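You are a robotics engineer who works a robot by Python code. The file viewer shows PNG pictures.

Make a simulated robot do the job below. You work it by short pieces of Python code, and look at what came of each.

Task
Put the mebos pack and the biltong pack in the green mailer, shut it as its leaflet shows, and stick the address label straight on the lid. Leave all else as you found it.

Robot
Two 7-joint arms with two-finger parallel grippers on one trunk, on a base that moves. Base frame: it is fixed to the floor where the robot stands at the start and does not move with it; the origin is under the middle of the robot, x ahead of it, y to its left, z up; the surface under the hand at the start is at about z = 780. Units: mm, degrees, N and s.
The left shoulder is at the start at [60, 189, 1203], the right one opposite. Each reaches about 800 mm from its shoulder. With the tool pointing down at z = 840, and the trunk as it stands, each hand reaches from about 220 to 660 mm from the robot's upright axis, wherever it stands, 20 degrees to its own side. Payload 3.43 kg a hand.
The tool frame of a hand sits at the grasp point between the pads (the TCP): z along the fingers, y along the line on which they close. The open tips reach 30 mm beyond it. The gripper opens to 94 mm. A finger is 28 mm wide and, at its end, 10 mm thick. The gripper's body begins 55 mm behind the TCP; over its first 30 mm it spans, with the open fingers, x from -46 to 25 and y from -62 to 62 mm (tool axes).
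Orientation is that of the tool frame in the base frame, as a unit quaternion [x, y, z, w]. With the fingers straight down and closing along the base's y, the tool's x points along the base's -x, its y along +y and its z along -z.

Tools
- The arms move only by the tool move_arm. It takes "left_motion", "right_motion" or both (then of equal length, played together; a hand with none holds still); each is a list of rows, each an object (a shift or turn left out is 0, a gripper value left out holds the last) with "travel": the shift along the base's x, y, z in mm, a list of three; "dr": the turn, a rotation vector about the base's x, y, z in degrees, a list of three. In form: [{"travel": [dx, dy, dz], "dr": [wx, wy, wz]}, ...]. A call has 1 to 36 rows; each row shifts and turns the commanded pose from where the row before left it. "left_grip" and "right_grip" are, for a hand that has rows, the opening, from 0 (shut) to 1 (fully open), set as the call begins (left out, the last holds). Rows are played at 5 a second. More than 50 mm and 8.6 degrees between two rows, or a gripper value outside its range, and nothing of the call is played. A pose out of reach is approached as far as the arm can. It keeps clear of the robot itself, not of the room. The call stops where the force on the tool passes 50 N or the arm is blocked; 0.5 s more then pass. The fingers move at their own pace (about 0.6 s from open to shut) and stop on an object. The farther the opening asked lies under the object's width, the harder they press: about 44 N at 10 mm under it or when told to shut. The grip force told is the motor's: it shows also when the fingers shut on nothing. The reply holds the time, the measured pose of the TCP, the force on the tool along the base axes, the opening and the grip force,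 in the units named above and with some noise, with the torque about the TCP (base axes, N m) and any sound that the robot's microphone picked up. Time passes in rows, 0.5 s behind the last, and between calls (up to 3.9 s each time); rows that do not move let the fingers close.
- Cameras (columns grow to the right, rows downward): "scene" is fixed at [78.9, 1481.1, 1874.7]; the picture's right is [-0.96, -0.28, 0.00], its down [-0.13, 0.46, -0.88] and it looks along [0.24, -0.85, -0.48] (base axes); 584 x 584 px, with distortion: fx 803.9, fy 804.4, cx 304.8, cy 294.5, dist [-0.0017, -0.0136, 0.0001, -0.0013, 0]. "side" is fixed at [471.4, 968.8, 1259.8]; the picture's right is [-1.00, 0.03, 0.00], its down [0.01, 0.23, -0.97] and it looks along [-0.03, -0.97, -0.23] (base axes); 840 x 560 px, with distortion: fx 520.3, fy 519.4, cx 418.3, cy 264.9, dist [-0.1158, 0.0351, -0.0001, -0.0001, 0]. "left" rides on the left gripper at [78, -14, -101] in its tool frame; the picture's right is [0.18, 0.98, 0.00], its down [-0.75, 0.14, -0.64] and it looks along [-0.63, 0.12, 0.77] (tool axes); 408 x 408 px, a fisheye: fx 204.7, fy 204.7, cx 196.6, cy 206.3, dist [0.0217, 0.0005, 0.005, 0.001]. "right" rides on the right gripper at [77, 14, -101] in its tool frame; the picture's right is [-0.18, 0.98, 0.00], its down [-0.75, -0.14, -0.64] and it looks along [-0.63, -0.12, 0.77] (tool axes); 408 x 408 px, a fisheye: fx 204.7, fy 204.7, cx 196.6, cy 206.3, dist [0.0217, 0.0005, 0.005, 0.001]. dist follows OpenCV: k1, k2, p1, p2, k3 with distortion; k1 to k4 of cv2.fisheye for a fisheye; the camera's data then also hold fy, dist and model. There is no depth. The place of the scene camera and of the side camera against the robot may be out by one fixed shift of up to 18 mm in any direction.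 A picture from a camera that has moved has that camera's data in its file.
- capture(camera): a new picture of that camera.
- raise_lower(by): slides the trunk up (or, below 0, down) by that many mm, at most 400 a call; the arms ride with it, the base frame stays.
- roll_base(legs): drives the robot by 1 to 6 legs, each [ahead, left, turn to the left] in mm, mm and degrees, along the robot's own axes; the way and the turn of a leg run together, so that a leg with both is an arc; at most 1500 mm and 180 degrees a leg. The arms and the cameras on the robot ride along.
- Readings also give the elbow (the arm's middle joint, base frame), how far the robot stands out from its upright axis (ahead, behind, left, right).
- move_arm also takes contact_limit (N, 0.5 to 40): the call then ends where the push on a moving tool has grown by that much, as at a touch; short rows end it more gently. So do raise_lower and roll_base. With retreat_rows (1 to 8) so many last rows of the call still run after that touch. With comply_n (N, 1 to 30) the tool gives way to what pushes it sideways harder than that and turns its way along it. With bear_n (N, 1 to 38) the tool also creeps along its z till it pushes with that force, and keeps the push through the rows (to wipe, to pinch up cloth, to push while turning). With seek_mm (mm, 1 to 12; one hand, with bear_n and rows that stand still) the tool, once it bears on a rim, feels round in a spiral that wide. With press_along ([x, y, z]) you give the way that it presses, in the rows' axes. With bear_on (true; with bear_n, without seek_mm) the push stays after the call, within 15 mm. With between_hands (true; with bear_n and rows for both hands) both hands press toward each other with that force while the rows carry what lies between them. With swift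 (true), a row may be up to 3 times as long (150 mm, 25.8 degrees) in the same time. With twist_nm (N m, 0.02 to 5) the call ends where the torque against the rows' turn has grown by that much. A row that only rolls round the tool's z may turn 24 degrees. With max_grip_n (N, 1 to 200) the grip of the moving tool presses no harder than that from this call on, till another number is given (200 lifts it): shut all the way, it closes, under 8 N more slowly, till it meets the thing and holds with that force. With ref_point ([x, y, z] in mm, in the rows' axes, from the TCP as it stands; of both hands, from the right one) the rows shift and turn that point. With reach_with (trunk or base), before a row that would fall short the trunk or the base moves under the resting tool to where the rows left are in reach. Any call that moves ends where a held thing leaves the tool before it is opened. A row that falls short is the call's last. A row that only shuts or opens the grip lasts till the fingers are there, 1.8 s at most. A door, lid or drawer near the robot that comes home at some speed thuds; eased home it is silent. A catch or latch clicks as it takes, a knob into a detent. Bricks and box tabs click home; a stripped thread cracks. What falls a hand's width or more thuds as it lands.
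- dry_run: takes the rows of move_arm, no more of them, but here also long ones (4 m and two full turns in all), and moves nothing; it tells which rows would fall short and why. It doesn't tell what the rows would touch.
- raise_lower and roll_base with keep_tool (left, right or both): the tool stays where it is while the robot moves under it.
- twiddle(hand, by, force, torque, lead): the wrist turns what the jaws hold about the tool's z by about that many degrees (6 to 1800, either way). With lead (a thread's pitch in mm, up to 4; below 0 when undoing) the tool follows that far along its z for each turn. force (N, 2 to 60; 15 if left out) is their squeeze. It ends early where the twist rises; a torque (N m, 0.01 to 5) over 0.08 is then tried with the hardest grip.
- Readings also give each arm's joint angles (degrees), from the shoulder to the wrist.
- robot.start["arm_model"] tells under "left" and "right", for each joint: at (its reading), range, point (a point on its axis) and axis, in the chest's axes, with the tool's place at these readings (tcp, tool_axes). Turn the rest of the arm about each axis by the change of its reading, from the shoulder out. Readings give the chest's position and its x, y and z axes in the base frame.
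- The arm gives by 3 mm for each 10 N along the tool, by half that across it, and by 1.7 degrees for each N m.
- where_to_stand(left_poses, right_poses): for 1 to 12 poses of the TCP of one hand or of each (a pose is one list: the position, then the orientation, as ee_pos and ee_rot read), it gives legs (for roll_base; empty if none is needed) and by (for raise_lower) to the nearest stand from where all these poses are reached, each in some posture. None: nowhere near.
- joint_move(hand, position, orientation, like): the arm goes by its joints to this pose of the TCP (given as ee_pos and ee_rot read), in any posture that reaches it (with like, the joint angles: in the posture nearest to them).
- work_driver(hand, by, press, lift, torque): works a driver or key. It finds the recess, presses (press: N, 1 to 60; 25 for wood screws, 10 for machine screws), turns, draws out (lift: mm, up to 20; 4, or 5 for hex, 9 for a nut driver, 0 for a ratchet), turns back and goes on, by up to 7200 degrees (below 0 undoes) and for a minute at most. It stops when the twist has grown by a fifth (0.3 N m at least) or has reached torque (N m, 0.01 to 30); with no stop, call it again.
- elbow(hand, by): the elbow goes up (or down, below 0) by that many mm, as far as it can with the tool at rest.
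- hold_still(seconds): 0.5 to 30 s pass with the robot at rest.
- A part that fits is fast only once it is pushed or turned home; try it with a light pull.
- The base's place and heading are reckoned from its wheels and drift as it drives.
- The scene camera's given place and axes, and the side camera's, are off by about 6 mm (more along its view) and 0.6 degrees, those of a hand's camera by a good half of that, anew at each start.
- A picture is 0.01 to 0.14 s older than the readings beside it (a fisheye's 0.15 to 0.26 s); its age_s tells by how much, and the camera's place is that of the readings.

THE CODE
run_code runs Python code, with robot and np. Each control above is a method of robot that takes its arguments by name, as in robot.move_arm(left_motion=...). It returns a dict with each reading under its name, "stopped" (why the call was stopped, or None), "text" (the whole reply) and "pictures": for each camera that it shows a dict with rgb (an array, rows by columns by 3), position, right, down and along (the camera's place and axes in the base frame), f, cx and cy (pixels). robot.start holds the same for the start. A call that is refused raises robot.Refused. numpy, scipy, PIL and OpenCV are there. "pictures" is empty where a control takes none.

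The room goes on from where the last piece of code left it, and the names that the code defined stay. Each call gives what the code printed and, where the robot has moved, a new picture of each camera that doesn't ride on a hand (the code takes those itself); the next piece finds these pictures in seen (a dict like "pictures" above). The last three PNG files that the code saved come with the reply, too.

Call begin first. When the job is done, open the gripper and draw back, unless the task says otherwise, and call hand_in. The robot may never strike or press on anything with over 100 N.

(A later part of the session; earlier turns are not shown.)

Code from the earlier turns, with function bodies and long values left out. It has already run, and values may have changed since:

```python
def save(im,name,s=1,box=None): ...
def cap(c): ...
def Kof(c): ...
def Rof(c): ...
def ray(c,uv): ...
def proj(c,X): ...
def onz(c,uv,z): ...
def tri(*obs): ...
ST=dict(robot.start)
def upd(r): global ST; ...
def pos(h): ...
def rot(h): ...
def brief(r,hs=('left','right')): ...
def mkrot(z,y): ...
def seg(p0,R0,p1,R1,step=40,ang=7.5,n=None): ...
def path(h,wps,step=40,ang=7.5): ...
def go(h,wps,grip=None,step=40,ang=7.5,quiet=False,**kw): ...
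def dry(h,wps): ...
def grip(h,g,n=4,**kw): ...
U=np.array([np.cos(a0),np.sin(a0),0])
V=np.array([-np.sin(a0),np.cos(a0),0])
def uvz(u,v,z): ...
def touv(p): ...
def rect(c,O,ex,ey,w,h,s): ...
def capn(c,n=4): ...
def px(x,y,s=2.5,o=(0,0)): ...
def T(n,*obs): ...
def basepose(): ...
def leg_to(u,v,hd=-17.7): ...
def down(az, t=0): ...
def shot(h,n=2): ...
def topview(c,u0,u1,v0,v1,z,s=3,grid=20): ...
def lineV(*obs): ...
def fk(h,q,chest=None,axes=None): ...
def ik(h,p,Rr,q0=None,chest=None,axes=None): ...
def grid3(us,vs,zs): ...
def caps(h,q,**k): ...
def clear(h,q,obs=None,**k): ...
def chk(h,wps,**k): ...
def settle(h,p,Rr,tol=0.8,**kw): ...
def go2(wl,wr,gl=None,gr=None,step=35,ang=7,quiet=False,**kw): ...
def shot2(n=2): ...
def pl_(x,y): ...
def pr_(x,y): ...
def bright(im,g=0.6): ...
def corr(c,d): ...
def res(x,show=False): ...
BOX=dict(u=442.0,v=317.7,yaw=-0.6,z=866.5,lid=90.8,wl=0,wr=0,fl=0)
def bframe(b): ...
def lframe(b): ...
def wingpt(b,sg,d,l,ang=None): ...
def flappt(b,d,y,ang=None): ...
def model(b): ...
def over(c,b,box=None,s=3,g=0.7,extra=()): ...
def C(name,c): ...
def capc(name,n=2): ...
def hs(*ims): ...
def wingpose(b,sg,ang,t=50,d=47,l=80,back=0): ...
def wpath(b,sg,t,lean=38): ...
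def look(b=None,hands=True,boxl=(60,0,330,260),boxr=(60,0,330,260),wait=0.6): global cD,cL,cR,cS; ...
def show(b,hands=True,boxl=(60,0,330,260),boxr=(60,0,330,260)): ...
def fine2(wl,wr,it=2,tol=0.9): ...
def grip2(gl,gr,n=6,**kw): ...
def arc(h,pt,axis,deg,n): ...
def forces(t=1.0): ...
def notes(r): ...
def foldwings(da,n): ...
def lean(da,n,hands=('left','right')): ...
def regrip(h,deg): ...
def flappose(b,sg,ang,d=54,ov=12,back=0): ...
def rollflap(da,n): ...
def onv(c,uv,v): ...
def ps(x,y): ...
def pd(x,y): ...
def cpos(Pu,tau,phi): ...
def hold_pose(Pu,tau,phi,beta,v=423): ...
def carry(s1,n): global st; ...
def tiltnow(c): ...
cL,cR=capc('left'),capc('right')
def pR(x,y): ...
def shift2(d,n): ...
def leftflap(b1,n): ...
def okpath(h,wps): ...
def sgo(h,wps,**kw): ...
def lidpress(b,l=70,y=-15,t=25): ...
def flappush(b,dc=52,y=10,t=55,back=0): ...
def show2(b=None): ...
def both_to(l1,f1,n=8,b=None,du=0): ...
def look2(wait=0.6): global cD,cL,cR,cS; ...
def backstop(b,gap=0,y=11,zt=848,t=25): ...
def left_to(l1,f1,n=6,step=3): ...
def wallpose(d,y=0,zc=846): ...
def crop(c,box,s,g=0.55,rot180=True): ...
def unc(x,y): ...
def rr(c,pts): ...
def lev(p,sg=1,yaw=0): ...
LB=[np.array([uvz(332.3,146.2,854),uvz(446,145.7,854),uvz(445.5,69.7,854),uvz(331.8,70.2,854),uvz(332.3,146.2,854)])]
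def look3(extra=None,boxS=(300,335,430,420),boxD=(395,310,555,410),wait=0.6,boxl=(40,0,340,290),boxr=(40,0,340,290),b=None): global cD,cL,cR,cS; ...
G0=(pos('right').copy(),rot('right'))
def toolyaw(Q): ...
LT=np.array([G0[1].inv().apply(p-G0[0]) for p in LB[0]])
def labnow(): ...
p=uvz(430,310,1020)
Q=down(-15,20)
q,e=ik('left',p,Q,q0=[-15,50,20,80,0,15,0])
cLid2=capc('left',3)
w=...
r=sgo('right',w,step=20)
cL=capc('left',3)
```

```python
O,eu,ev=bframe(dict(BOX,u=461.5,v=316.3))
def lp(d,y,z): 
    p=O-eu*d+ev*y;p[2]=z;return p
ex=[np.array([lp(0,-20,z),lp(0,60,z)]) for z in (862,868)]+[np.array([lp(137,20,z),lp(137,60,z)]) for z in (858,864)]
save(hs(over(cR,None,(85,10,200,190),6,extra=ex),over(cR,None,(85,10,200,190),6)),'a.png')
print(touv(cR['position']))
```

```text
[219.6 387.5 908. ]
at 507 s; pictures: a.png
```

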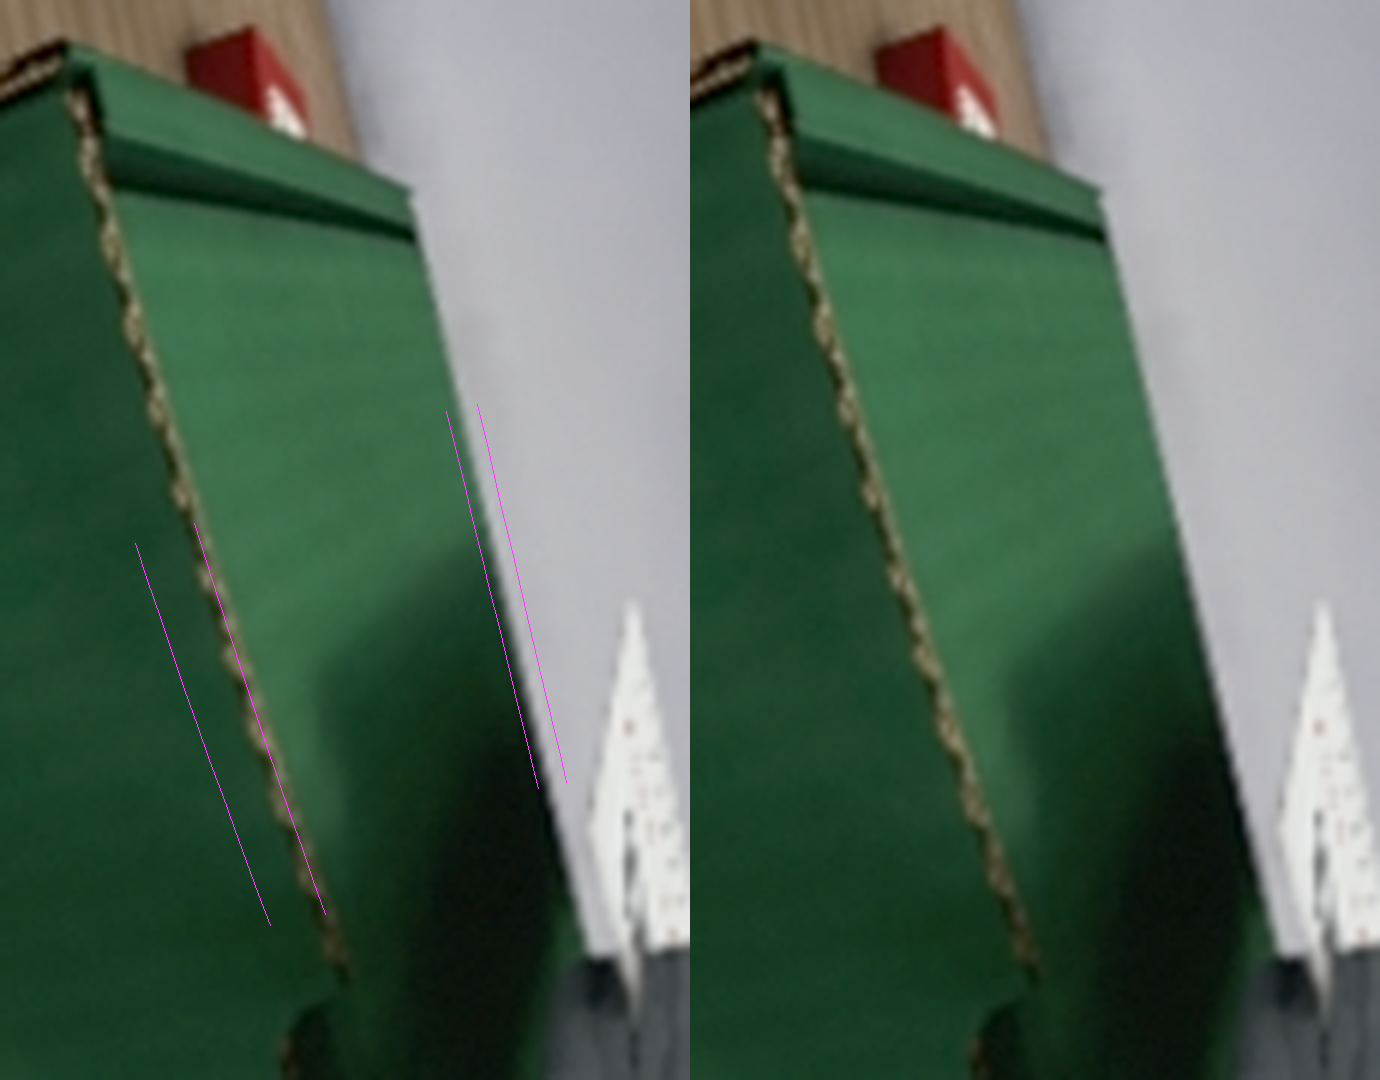

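```python
FE=(LT[1]+LT[2])/2
def labpose(u,v,z,pitch=7.5,yaw=-0.4):
    Q=lev(pitch,1,yaw);return uvz(u,v,z)-Q.apply(FE),Q
print('far edge now',touv(pos('right')+rot('right').apply(FE)))
r=sgo('right',[labpose(451.5,298,880),labpose(451.5,298,869)],step=4,ang=2)
def rep():
    L_=labnow()[0];print('far',touv((L_[1]+L_[2])/2).round(1),'corners z',L_[:4,2].round(1),'tcp',touv(pos('right')).round(1),np.round(toolyaw(rot('right')),2),ST['right_force'])
r=sgo('left',[(uvz(420,310,975),down(-12,25))])
look3(labnow(),boxS=(270,365,420,465),boxD=(365,335,525,435),wait=0.8);rep()
save(hs(topview(cL,305,485,195,445,866,3.6),over(cR,None,(110,60,230,200),5)),'c.png')
```

```text
far edge now [449.8 297.8 890.4]
far [451.9 298.  868.4] corners z [882.5 868.2 868.5 882.7] tcp [324.1 301.7 884.5] [-0.8  7.2] [-1.1, 0.4, -0.1]
at 510 s; pictures: scene, side, a.png, b.png, c.png
```

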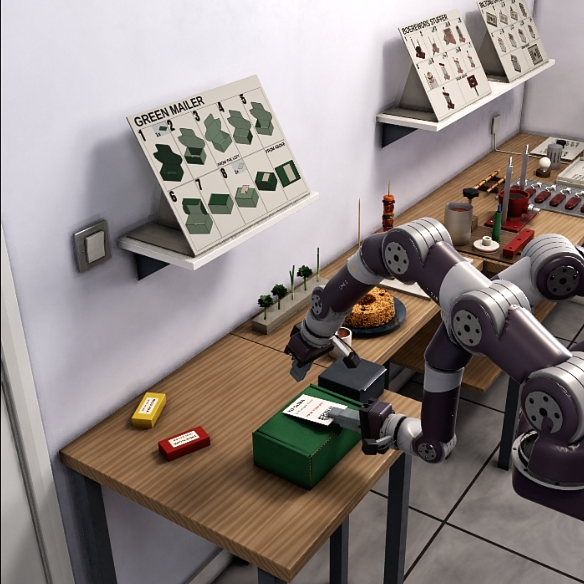

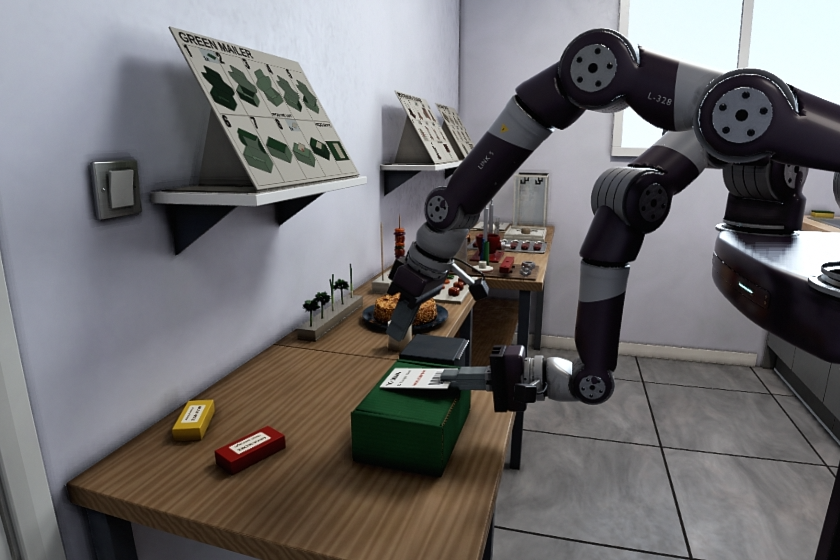

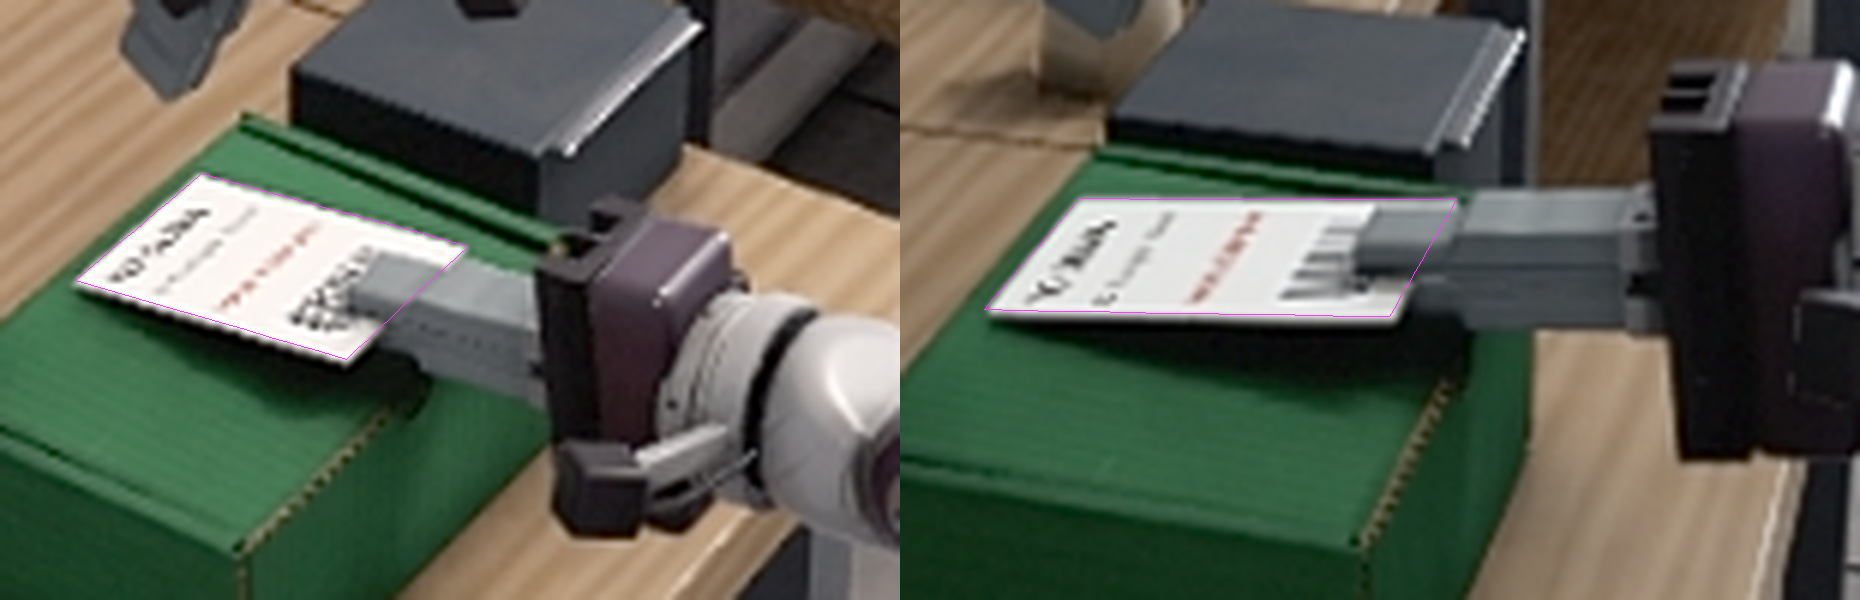

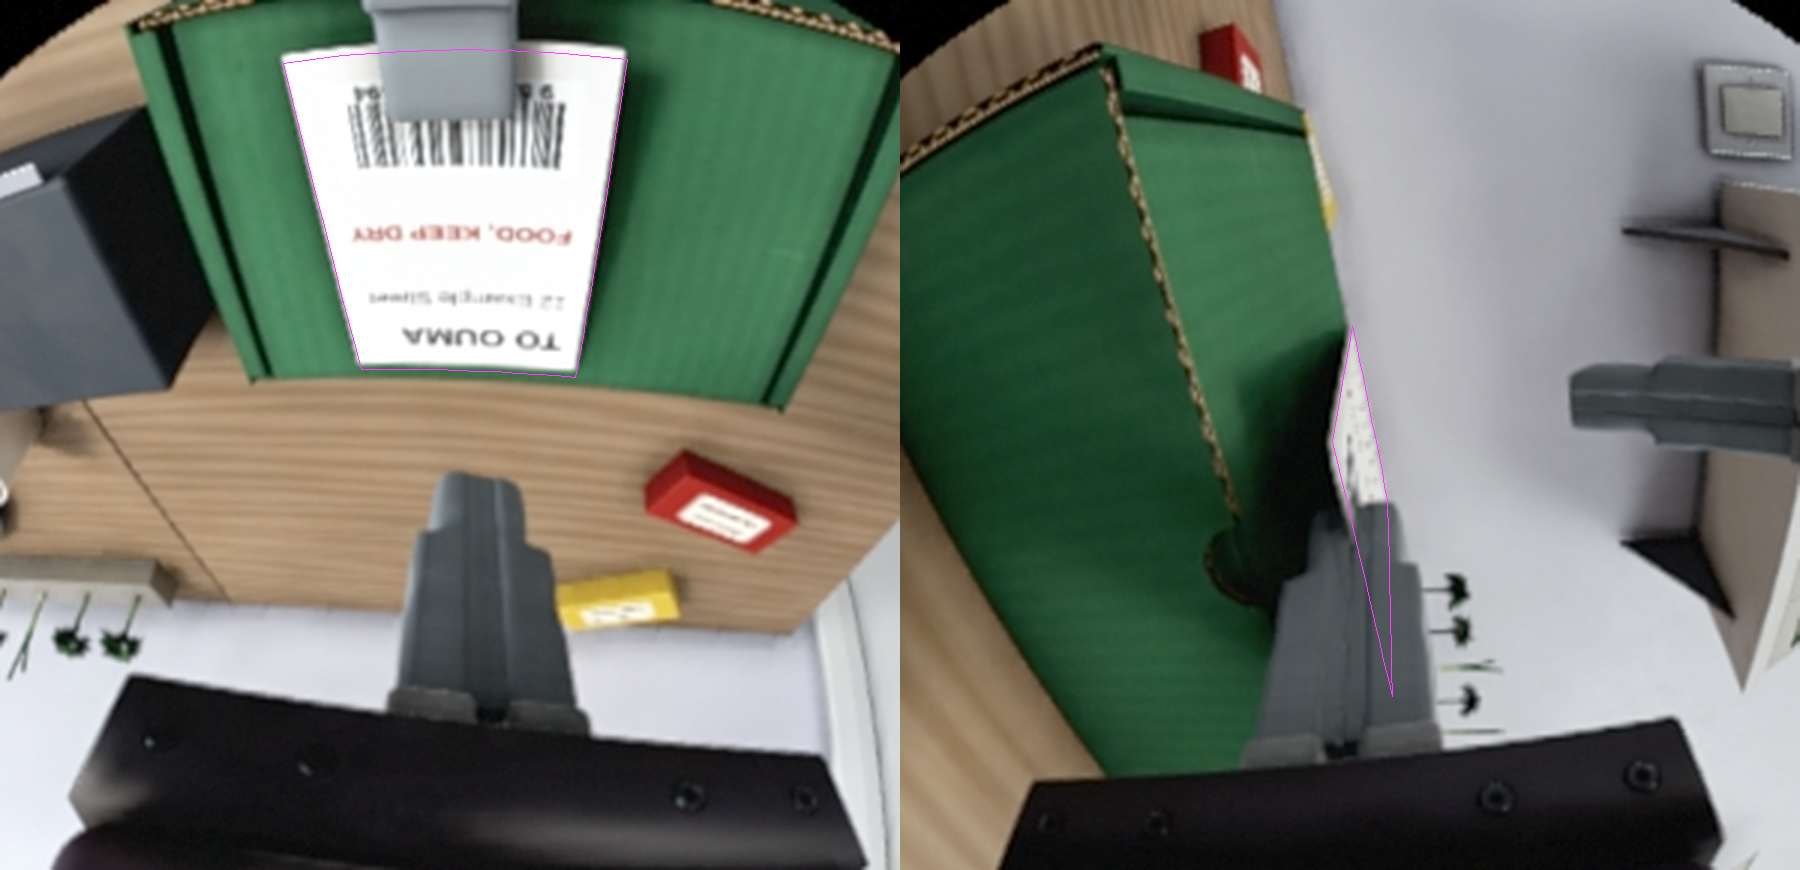

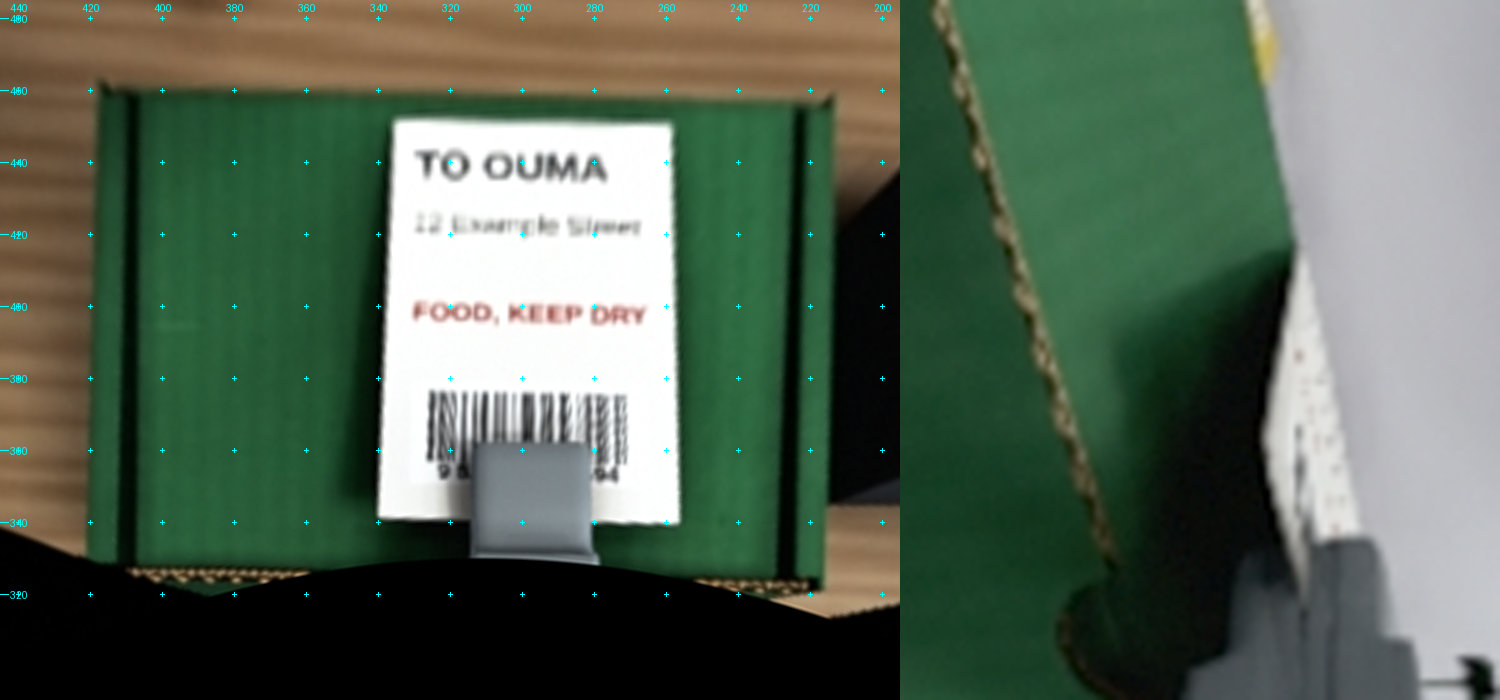

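```python
r=upd(robot.move_arm(right_motion=[{'travel':[0,0,-1.0],'dr':[0,0,0.05]}]*4+[{'travel':[0,0,0]}]*2,contact_limit=2));brief(r,('right',));rep()
def presspose(u,v,z,az=-1.2,t=28):
    Q=down(az,t);x,_,zz=Q.as_matrix().T
    return uvz(u,v,z)-12.5*x-30*zz,Q
r=sgo('left',[presspose(440,298,920),presspose(440,298,876)],step=20);brief(r,('left',))
look3(labnow(),boxS=(270,365,420,465),boxD=(365,335,525,435),wait=0.8);rep()
```

```text
stopped=None t=512.3
 right p=[399.7, 188.5, 879.2] z=[0.94, -0.31, -0.12] y=[0.11, -0.04, 0.99] F=[0.4, 0.7, 2.0] M=[0.02, -0.19, 0.04] w=0.3 g=40.4 j=[-36.0, 74.5, 38.8, 64.8, 36.5, -81.6, 88.8]
 # right joints allow a turn about the tool's z of: [80.0, -260.0]
far [451.4 298.  863.7] corners z [877.3 863.6 863.8 877.4] tcp [323.5 301.1 879.2] [-0.5  6.9] [0.4, 0.7, 2.0]
stopped=None t=513.7
 left p=[507.0, 150.5, 908.8] z=[0.44, -0.15, -0.88] y=[0.33, 0.95, 0.0] F=[0.3, 0.0, 0.7] M=[0.02, -0.02, 0.04] w=0.1 g=29.8 j=[-21.1, 79.1, -6.9, 66.7, -33.1, 17.3, 49.5]
 # left joints allow a turn about the tool's z of: [220.0, -120.0]
far [451.4 297.9 863.6] corners z [877.2 863.5 863.7 877.3] tcp [323.5 300.9 879.1] [-0.5  6.9] [1.2, 0.6, 1.6]
at 514 s; pictures: scene, side, a.png, b.png
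```

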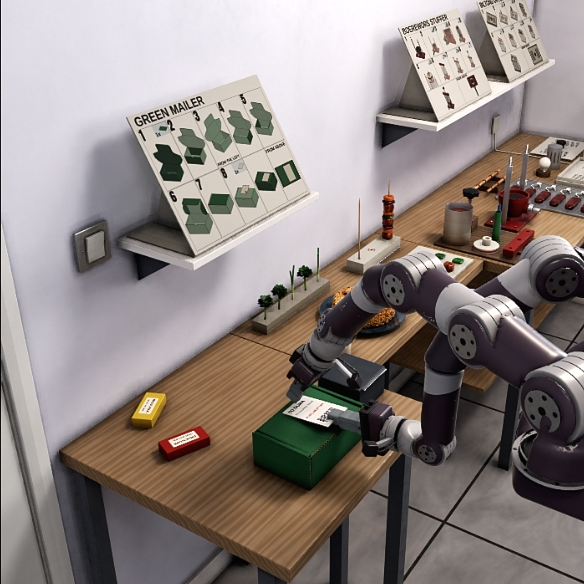

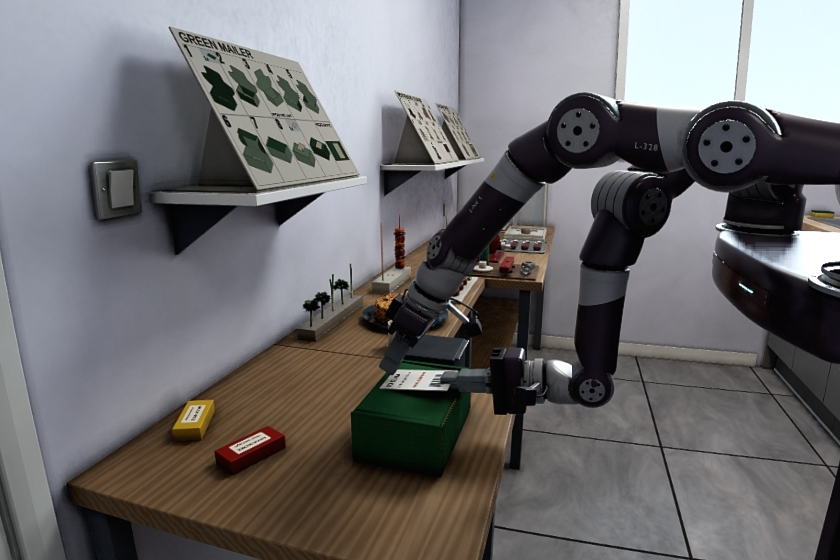

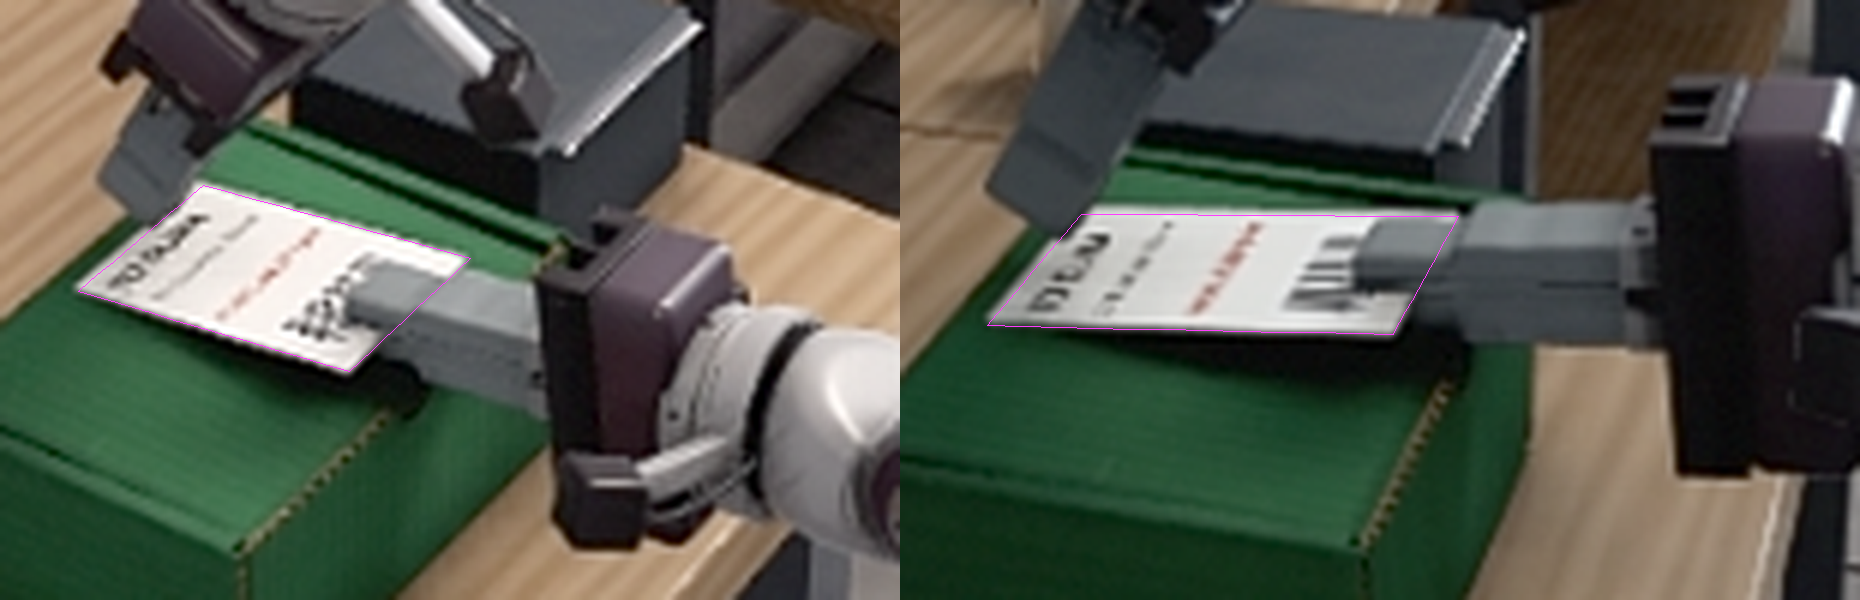

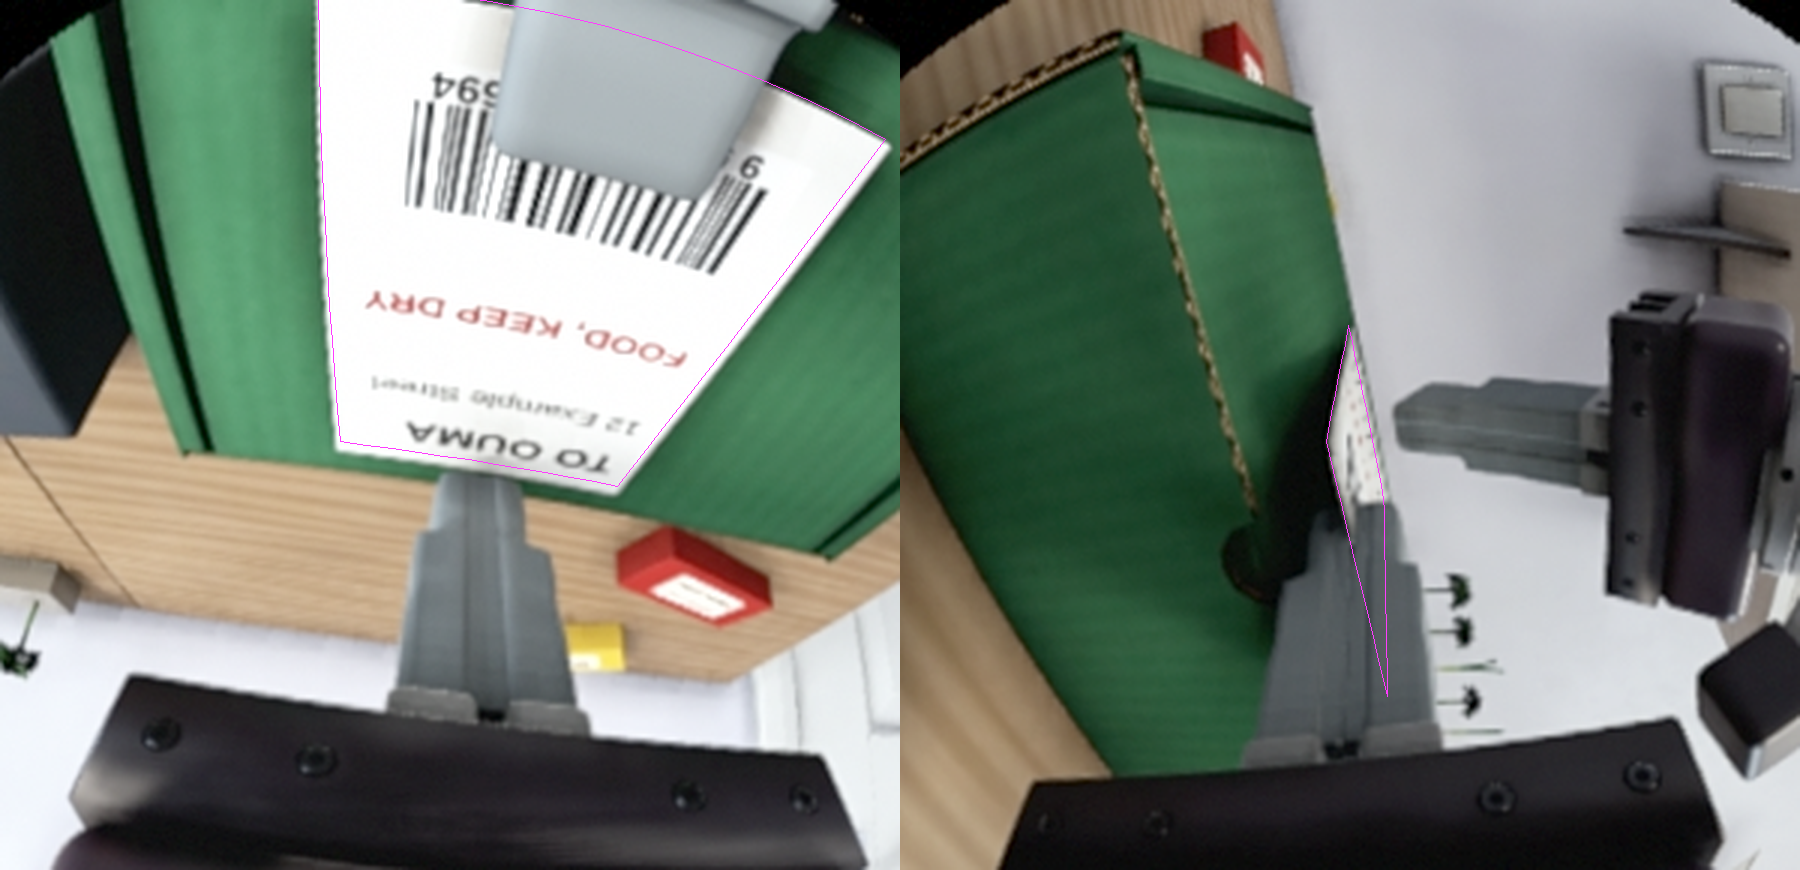

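```python
r=upd(robot.move_arm(left_motion=[{'travel':[0,0,-1.5]}]*11,contact_limit=3));brief(r)
def lcorner():
    x,_,zz=rot('left').as_matrix().T;return touv(pos('left')+12.5*x+30*zz)
print(lcorner())
r=upd(robot.hold_still(seconds=0.8));brief(r)
```

```text
stopped=stopped in row 7 (left hand): the force on the tool changed by as much as was asked; the commanded pose now lies on the row's line, as far along as the tool got t=516.4
 left p=[505.5, 149.4, 900.4] z=[0.44, -0.15, -0.88] y=[0.33, 0.94, 0.0] F=[0.8, -0.9, 1.2] M=[-0.01, -0.01, -0.04] w=0.1 g=30.0 j=[-21.1, 80.3, -6.6, 65.4, -33.7, 17.1, 50.1]
 right p=[399.6, 188.0, 879.2] z=[0.94, -0.31, -0.12] y=[0.11, -0.04, 0.99] F=[0.1, -0.4, 1.1] M=[-0.03, -0.06, 0.03] w=0.3 g=40.5 j=[-35.9, 74.5, 38.9, 64.7, 36.3, -81.8, 88.9]
 # left joints allow a turn about the tool's z of: [220.0, -120.0]
 # stopped in row 7 (left hand): the force on the tool changed by as much as was asked; the commanded pose now lies on the row's line, as far along as the tool got
[439.1 296.1 868. ]
stopped=None t=517.2
 left p=[505.4, 149.2, 900.4] z=[0.44, -0.15, -0.88] y=[0.33, 0.94, 0.0] F=[0.7, -0.4, 0.2] M=[0.03, -0.02, -0.02] w=0.1 g=30.3 j=[-21.2, 80.3, -6.6, 65.4, -33.7, 17.1, 50.1]
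 right p=[400.4, 189.0, 880.2] z=[0.94, -0.31, -0.12] y=[0.11, -0.04, 0.99] F=[0.1, -0.4, 0.2] M=[0.01, -0.07, 0.04] w=0.3 g=41.0 j=[-36.0, 74.5, 38.9, 64.8, 36.4, -81.8, 88.9]
at 517 s; pictures: scene, side
```

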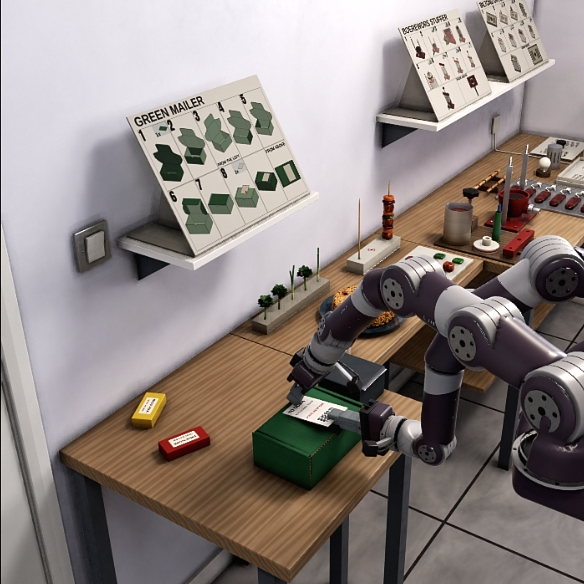

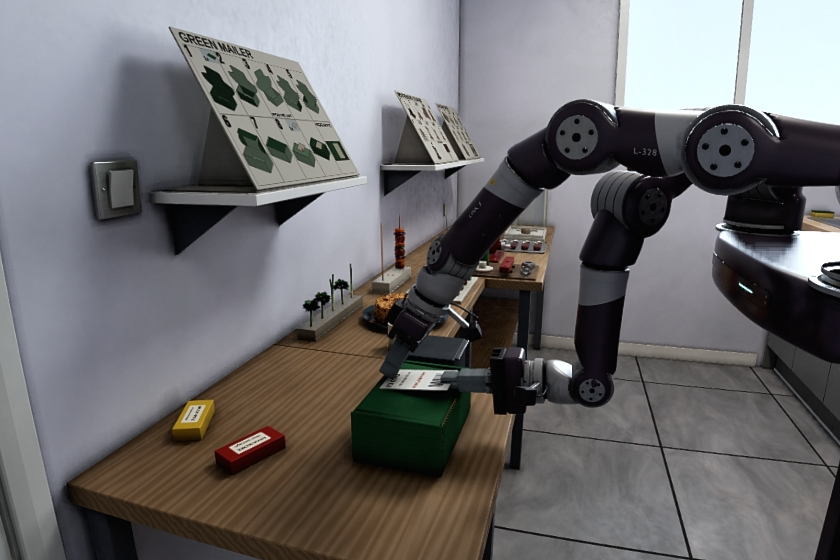

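```python
r=upd(robot.move_arm(left_motion=[{'travel':[0,0,0]}]*6,bear_n=4,press_along=[0,0,-1],bear_on=True));brief(r);print(lcorner())
r=upd(robot.move_arm(right_motion=[{'travel':[0,0,1.2]},{'travel':[0,0,1.2]}]+[{'travel':[0,0,0]}]*4,right_grip=0.065));brief(r);rep()
look3(labnow(),boxS=(270,365,420,465),boxD=(365,335,525,435),wait=0.5)
```

```text
stopped=None t=518.5
 left p=[505.4, 149.2, 900.2] z=[0.44, -0.15, -0.88] y=[0.33, 0.94, 0.0] F=[-0.6, 0.3, 3.5] M=[0.0, 0.0, 0.01] w=0.1 g=29.9 j=[-21.1, 80.4, -6.6, 65.3, -33.6, 17.0, 50.1]
 right p=[400.4, 189.0, 880.2] z=[0.94, -0.31, -0.12] y=[0.11, -0.04, 0.99] F=[0.0, 0.4, 0.1] M=[0.01, -0.1, 0.03] w=0.3 g=40.7 j=[-35.9, 74.5, 38.8, 64.7, 36.3, -81.7, 88.9]
 # left joints allow a turn about the tool's z of: [220.0, -120.0]
[439.1 295.8 867.8]
stopped=None t=520.4
 left p=[505.3, 149.3, 900.1] z=[0.44, -0.15, -0.88] y=[0.33, 0.94, 0.0] F=[-0.6, 0.0, 4.2] M=[-0.02, 0.03, 0.02] w=0.1 g=30.5 j=[-21.1, 80.4, -6.6, 65.3, -33.6, 17.0, 50.0]
 right p=[399.2, 187.7, 882.7] z=[0.94, -0.31, -0.12] y=[0.12, -0.04, 0.99] F=[0.1, -0.3, 0.0] M=[0.0, -0.01, -0.01] w=6.1 g=0.1 j=[-35.9, 74.0, 39.0, 65.1, 36.3, -81.7, 88.9]
 # right joints allow a turn about the tool's z of: [80.0, -260.0]
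far [451.1 297.  867.1] corners z [880.8 867.  867.2 881. ] tcp [323.2 300.2 882.7] [-0.5  7. ] [0.1, -0.3, 0.0]
at 521 s; pictures: scene, side, a.png, b.png
```

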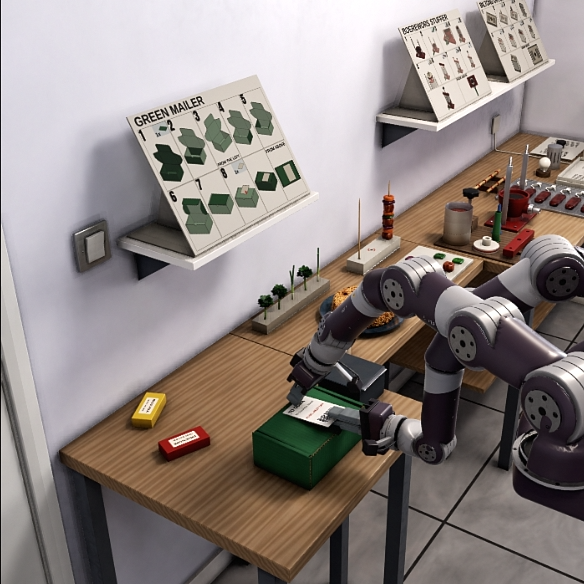

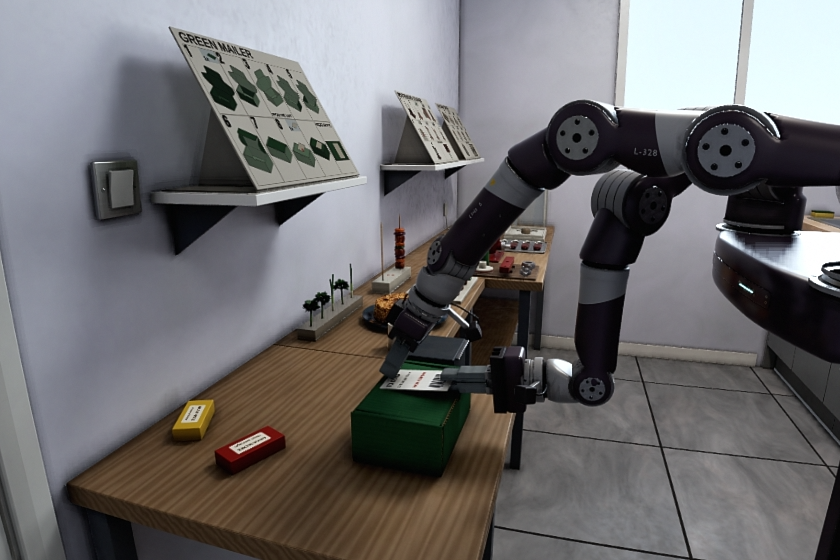

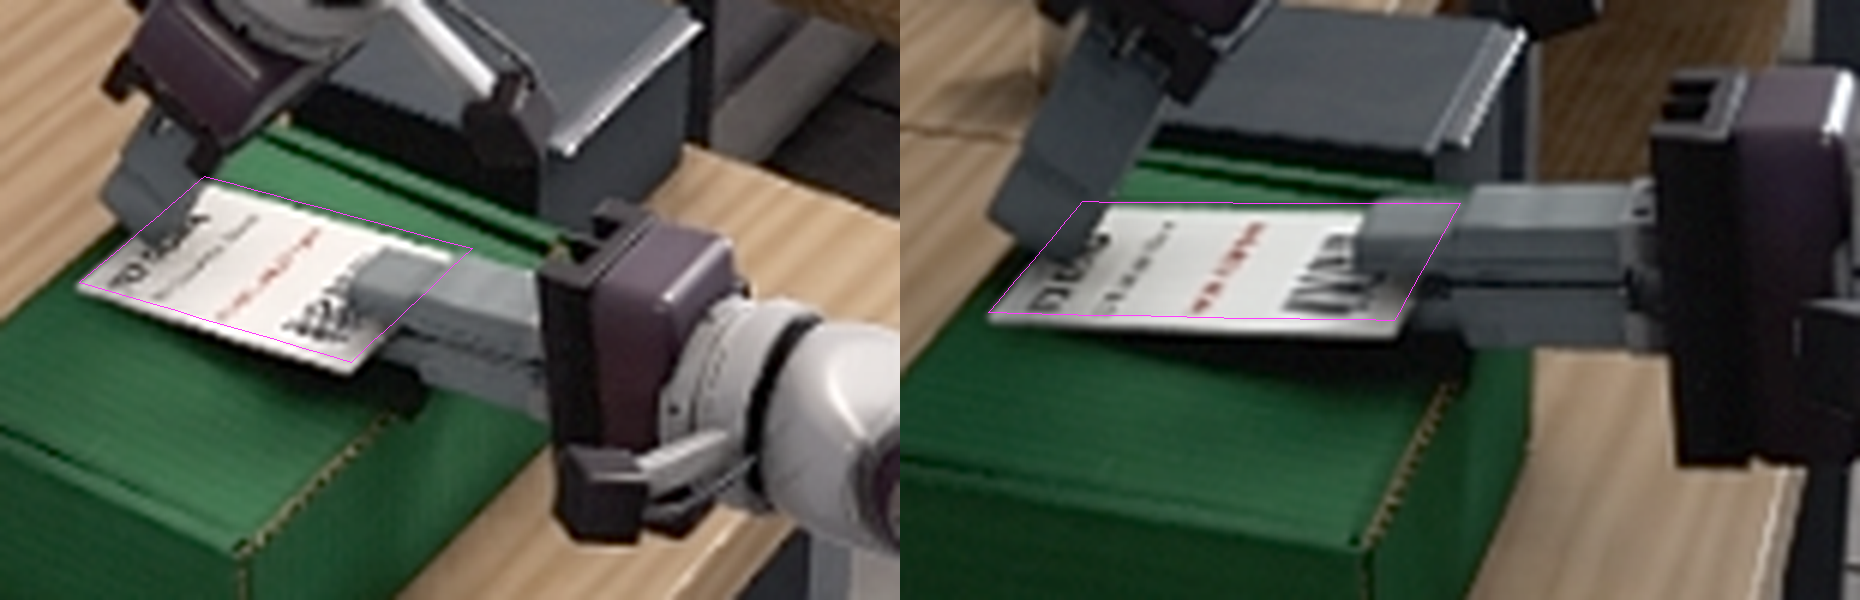

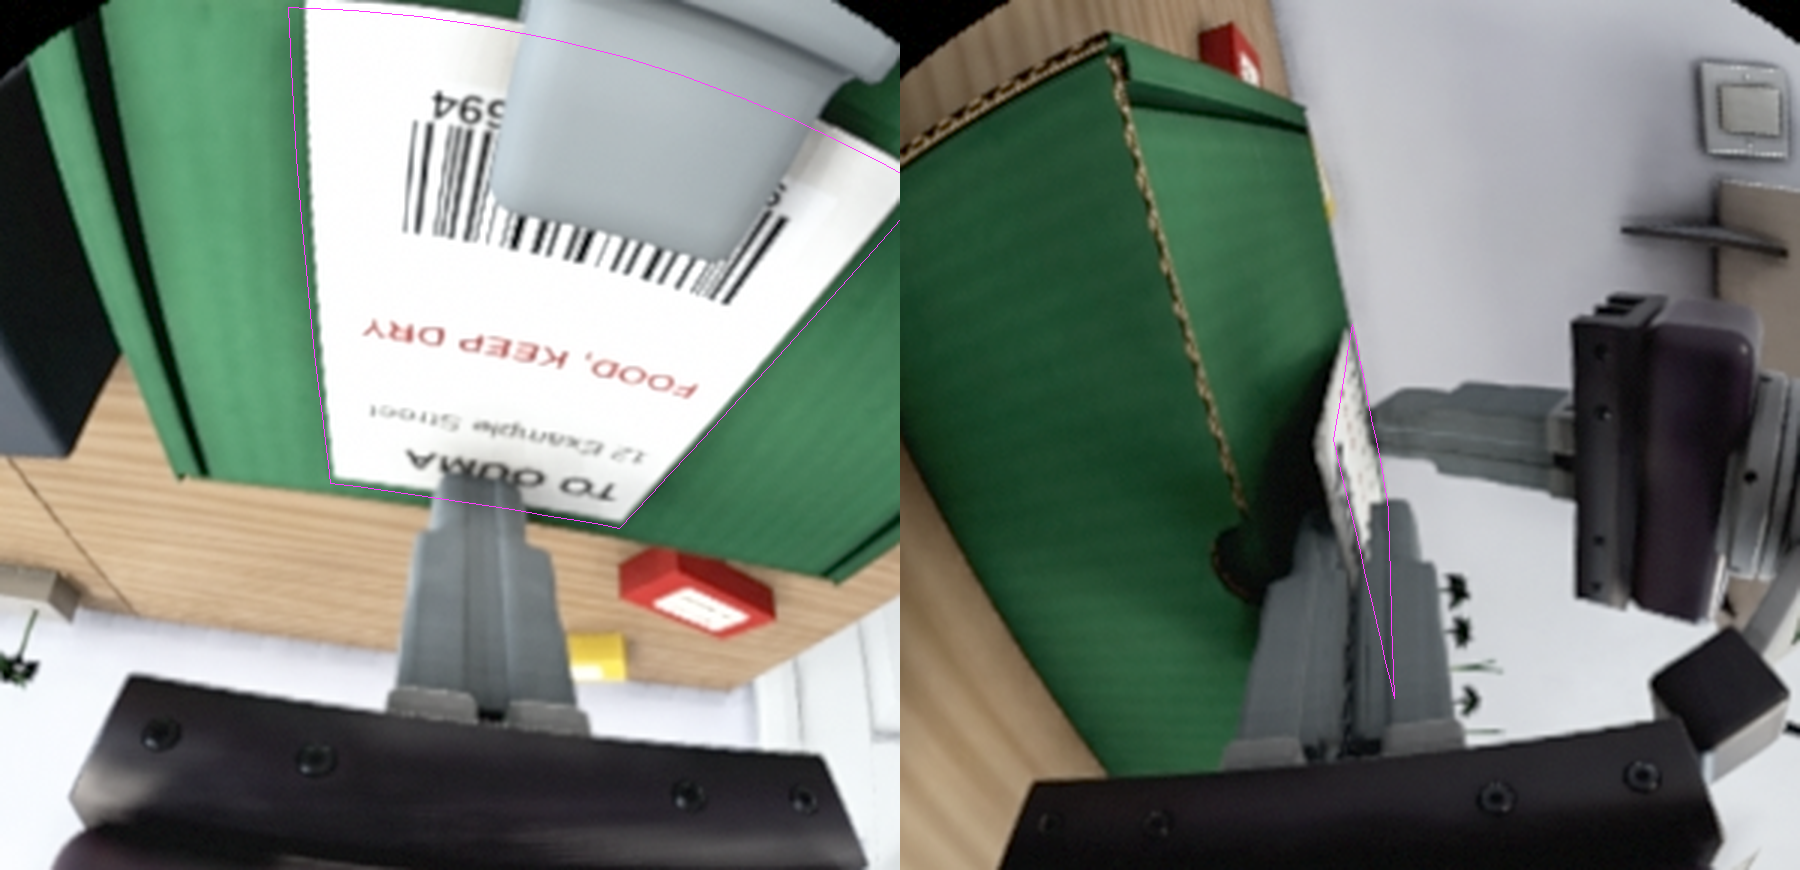

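```python
d=(-eu*2.5).tolist()
r=upd(robot.move_arm(right_motion=[{'travel':d}]*10+[{'travel':[0,0,0]}]*3,contact_limit=4));brief(r);print(lcorner(),touv(pos('right')))
print([l for l in r['text'].split('\n') if 'sound' in l or 'click' in l or 'thud' in l])
TG=[np.array([lp(10,-20+38,864.3),lp(10,-20-38,864.3),lp(124.3,-20-38,861.7),lp(124.3,-20+38,861.7),lp(10,-20+38,864.3)])]
look3(TG,boxS=(270,365,420,465),boxD=(365,335,525,435),wait=0.5)
```

```text
stopped=None t=523.7
 left p=[505.5, 150.9, 899.3] z=[0.44, -0.15, -0.88] y=[0.33, 0.94, 0.0] F=[-1.1, 1.0, 3.4] M=[0.07, 0.01, 0.0] w=0.1 g=29.9 j=[-21.2, 80.7, -6.6, 65.0, -33.6, 17.2, 50.0]
 right p=[375.7, 196.1, 882.2] z=[0.94, -0.31, -0.12] y=[0.11, -0.03, 0.99] F=[-1.3, 0.1, -0.6] M=[0.01, -0.01, 0.0] w=6.1 g=0.0 j=[-38.6, 72.4, 41.6, 67.6, 38.8, -84.5, 91.1]
 # right joints allow a turn about the tool's z of: [80.0, -260.0]
[438.6 297.5 866.9] [298.3 301.  882.2]
[]
at 524 s; pictures: scene, side, a.png, b.png
```

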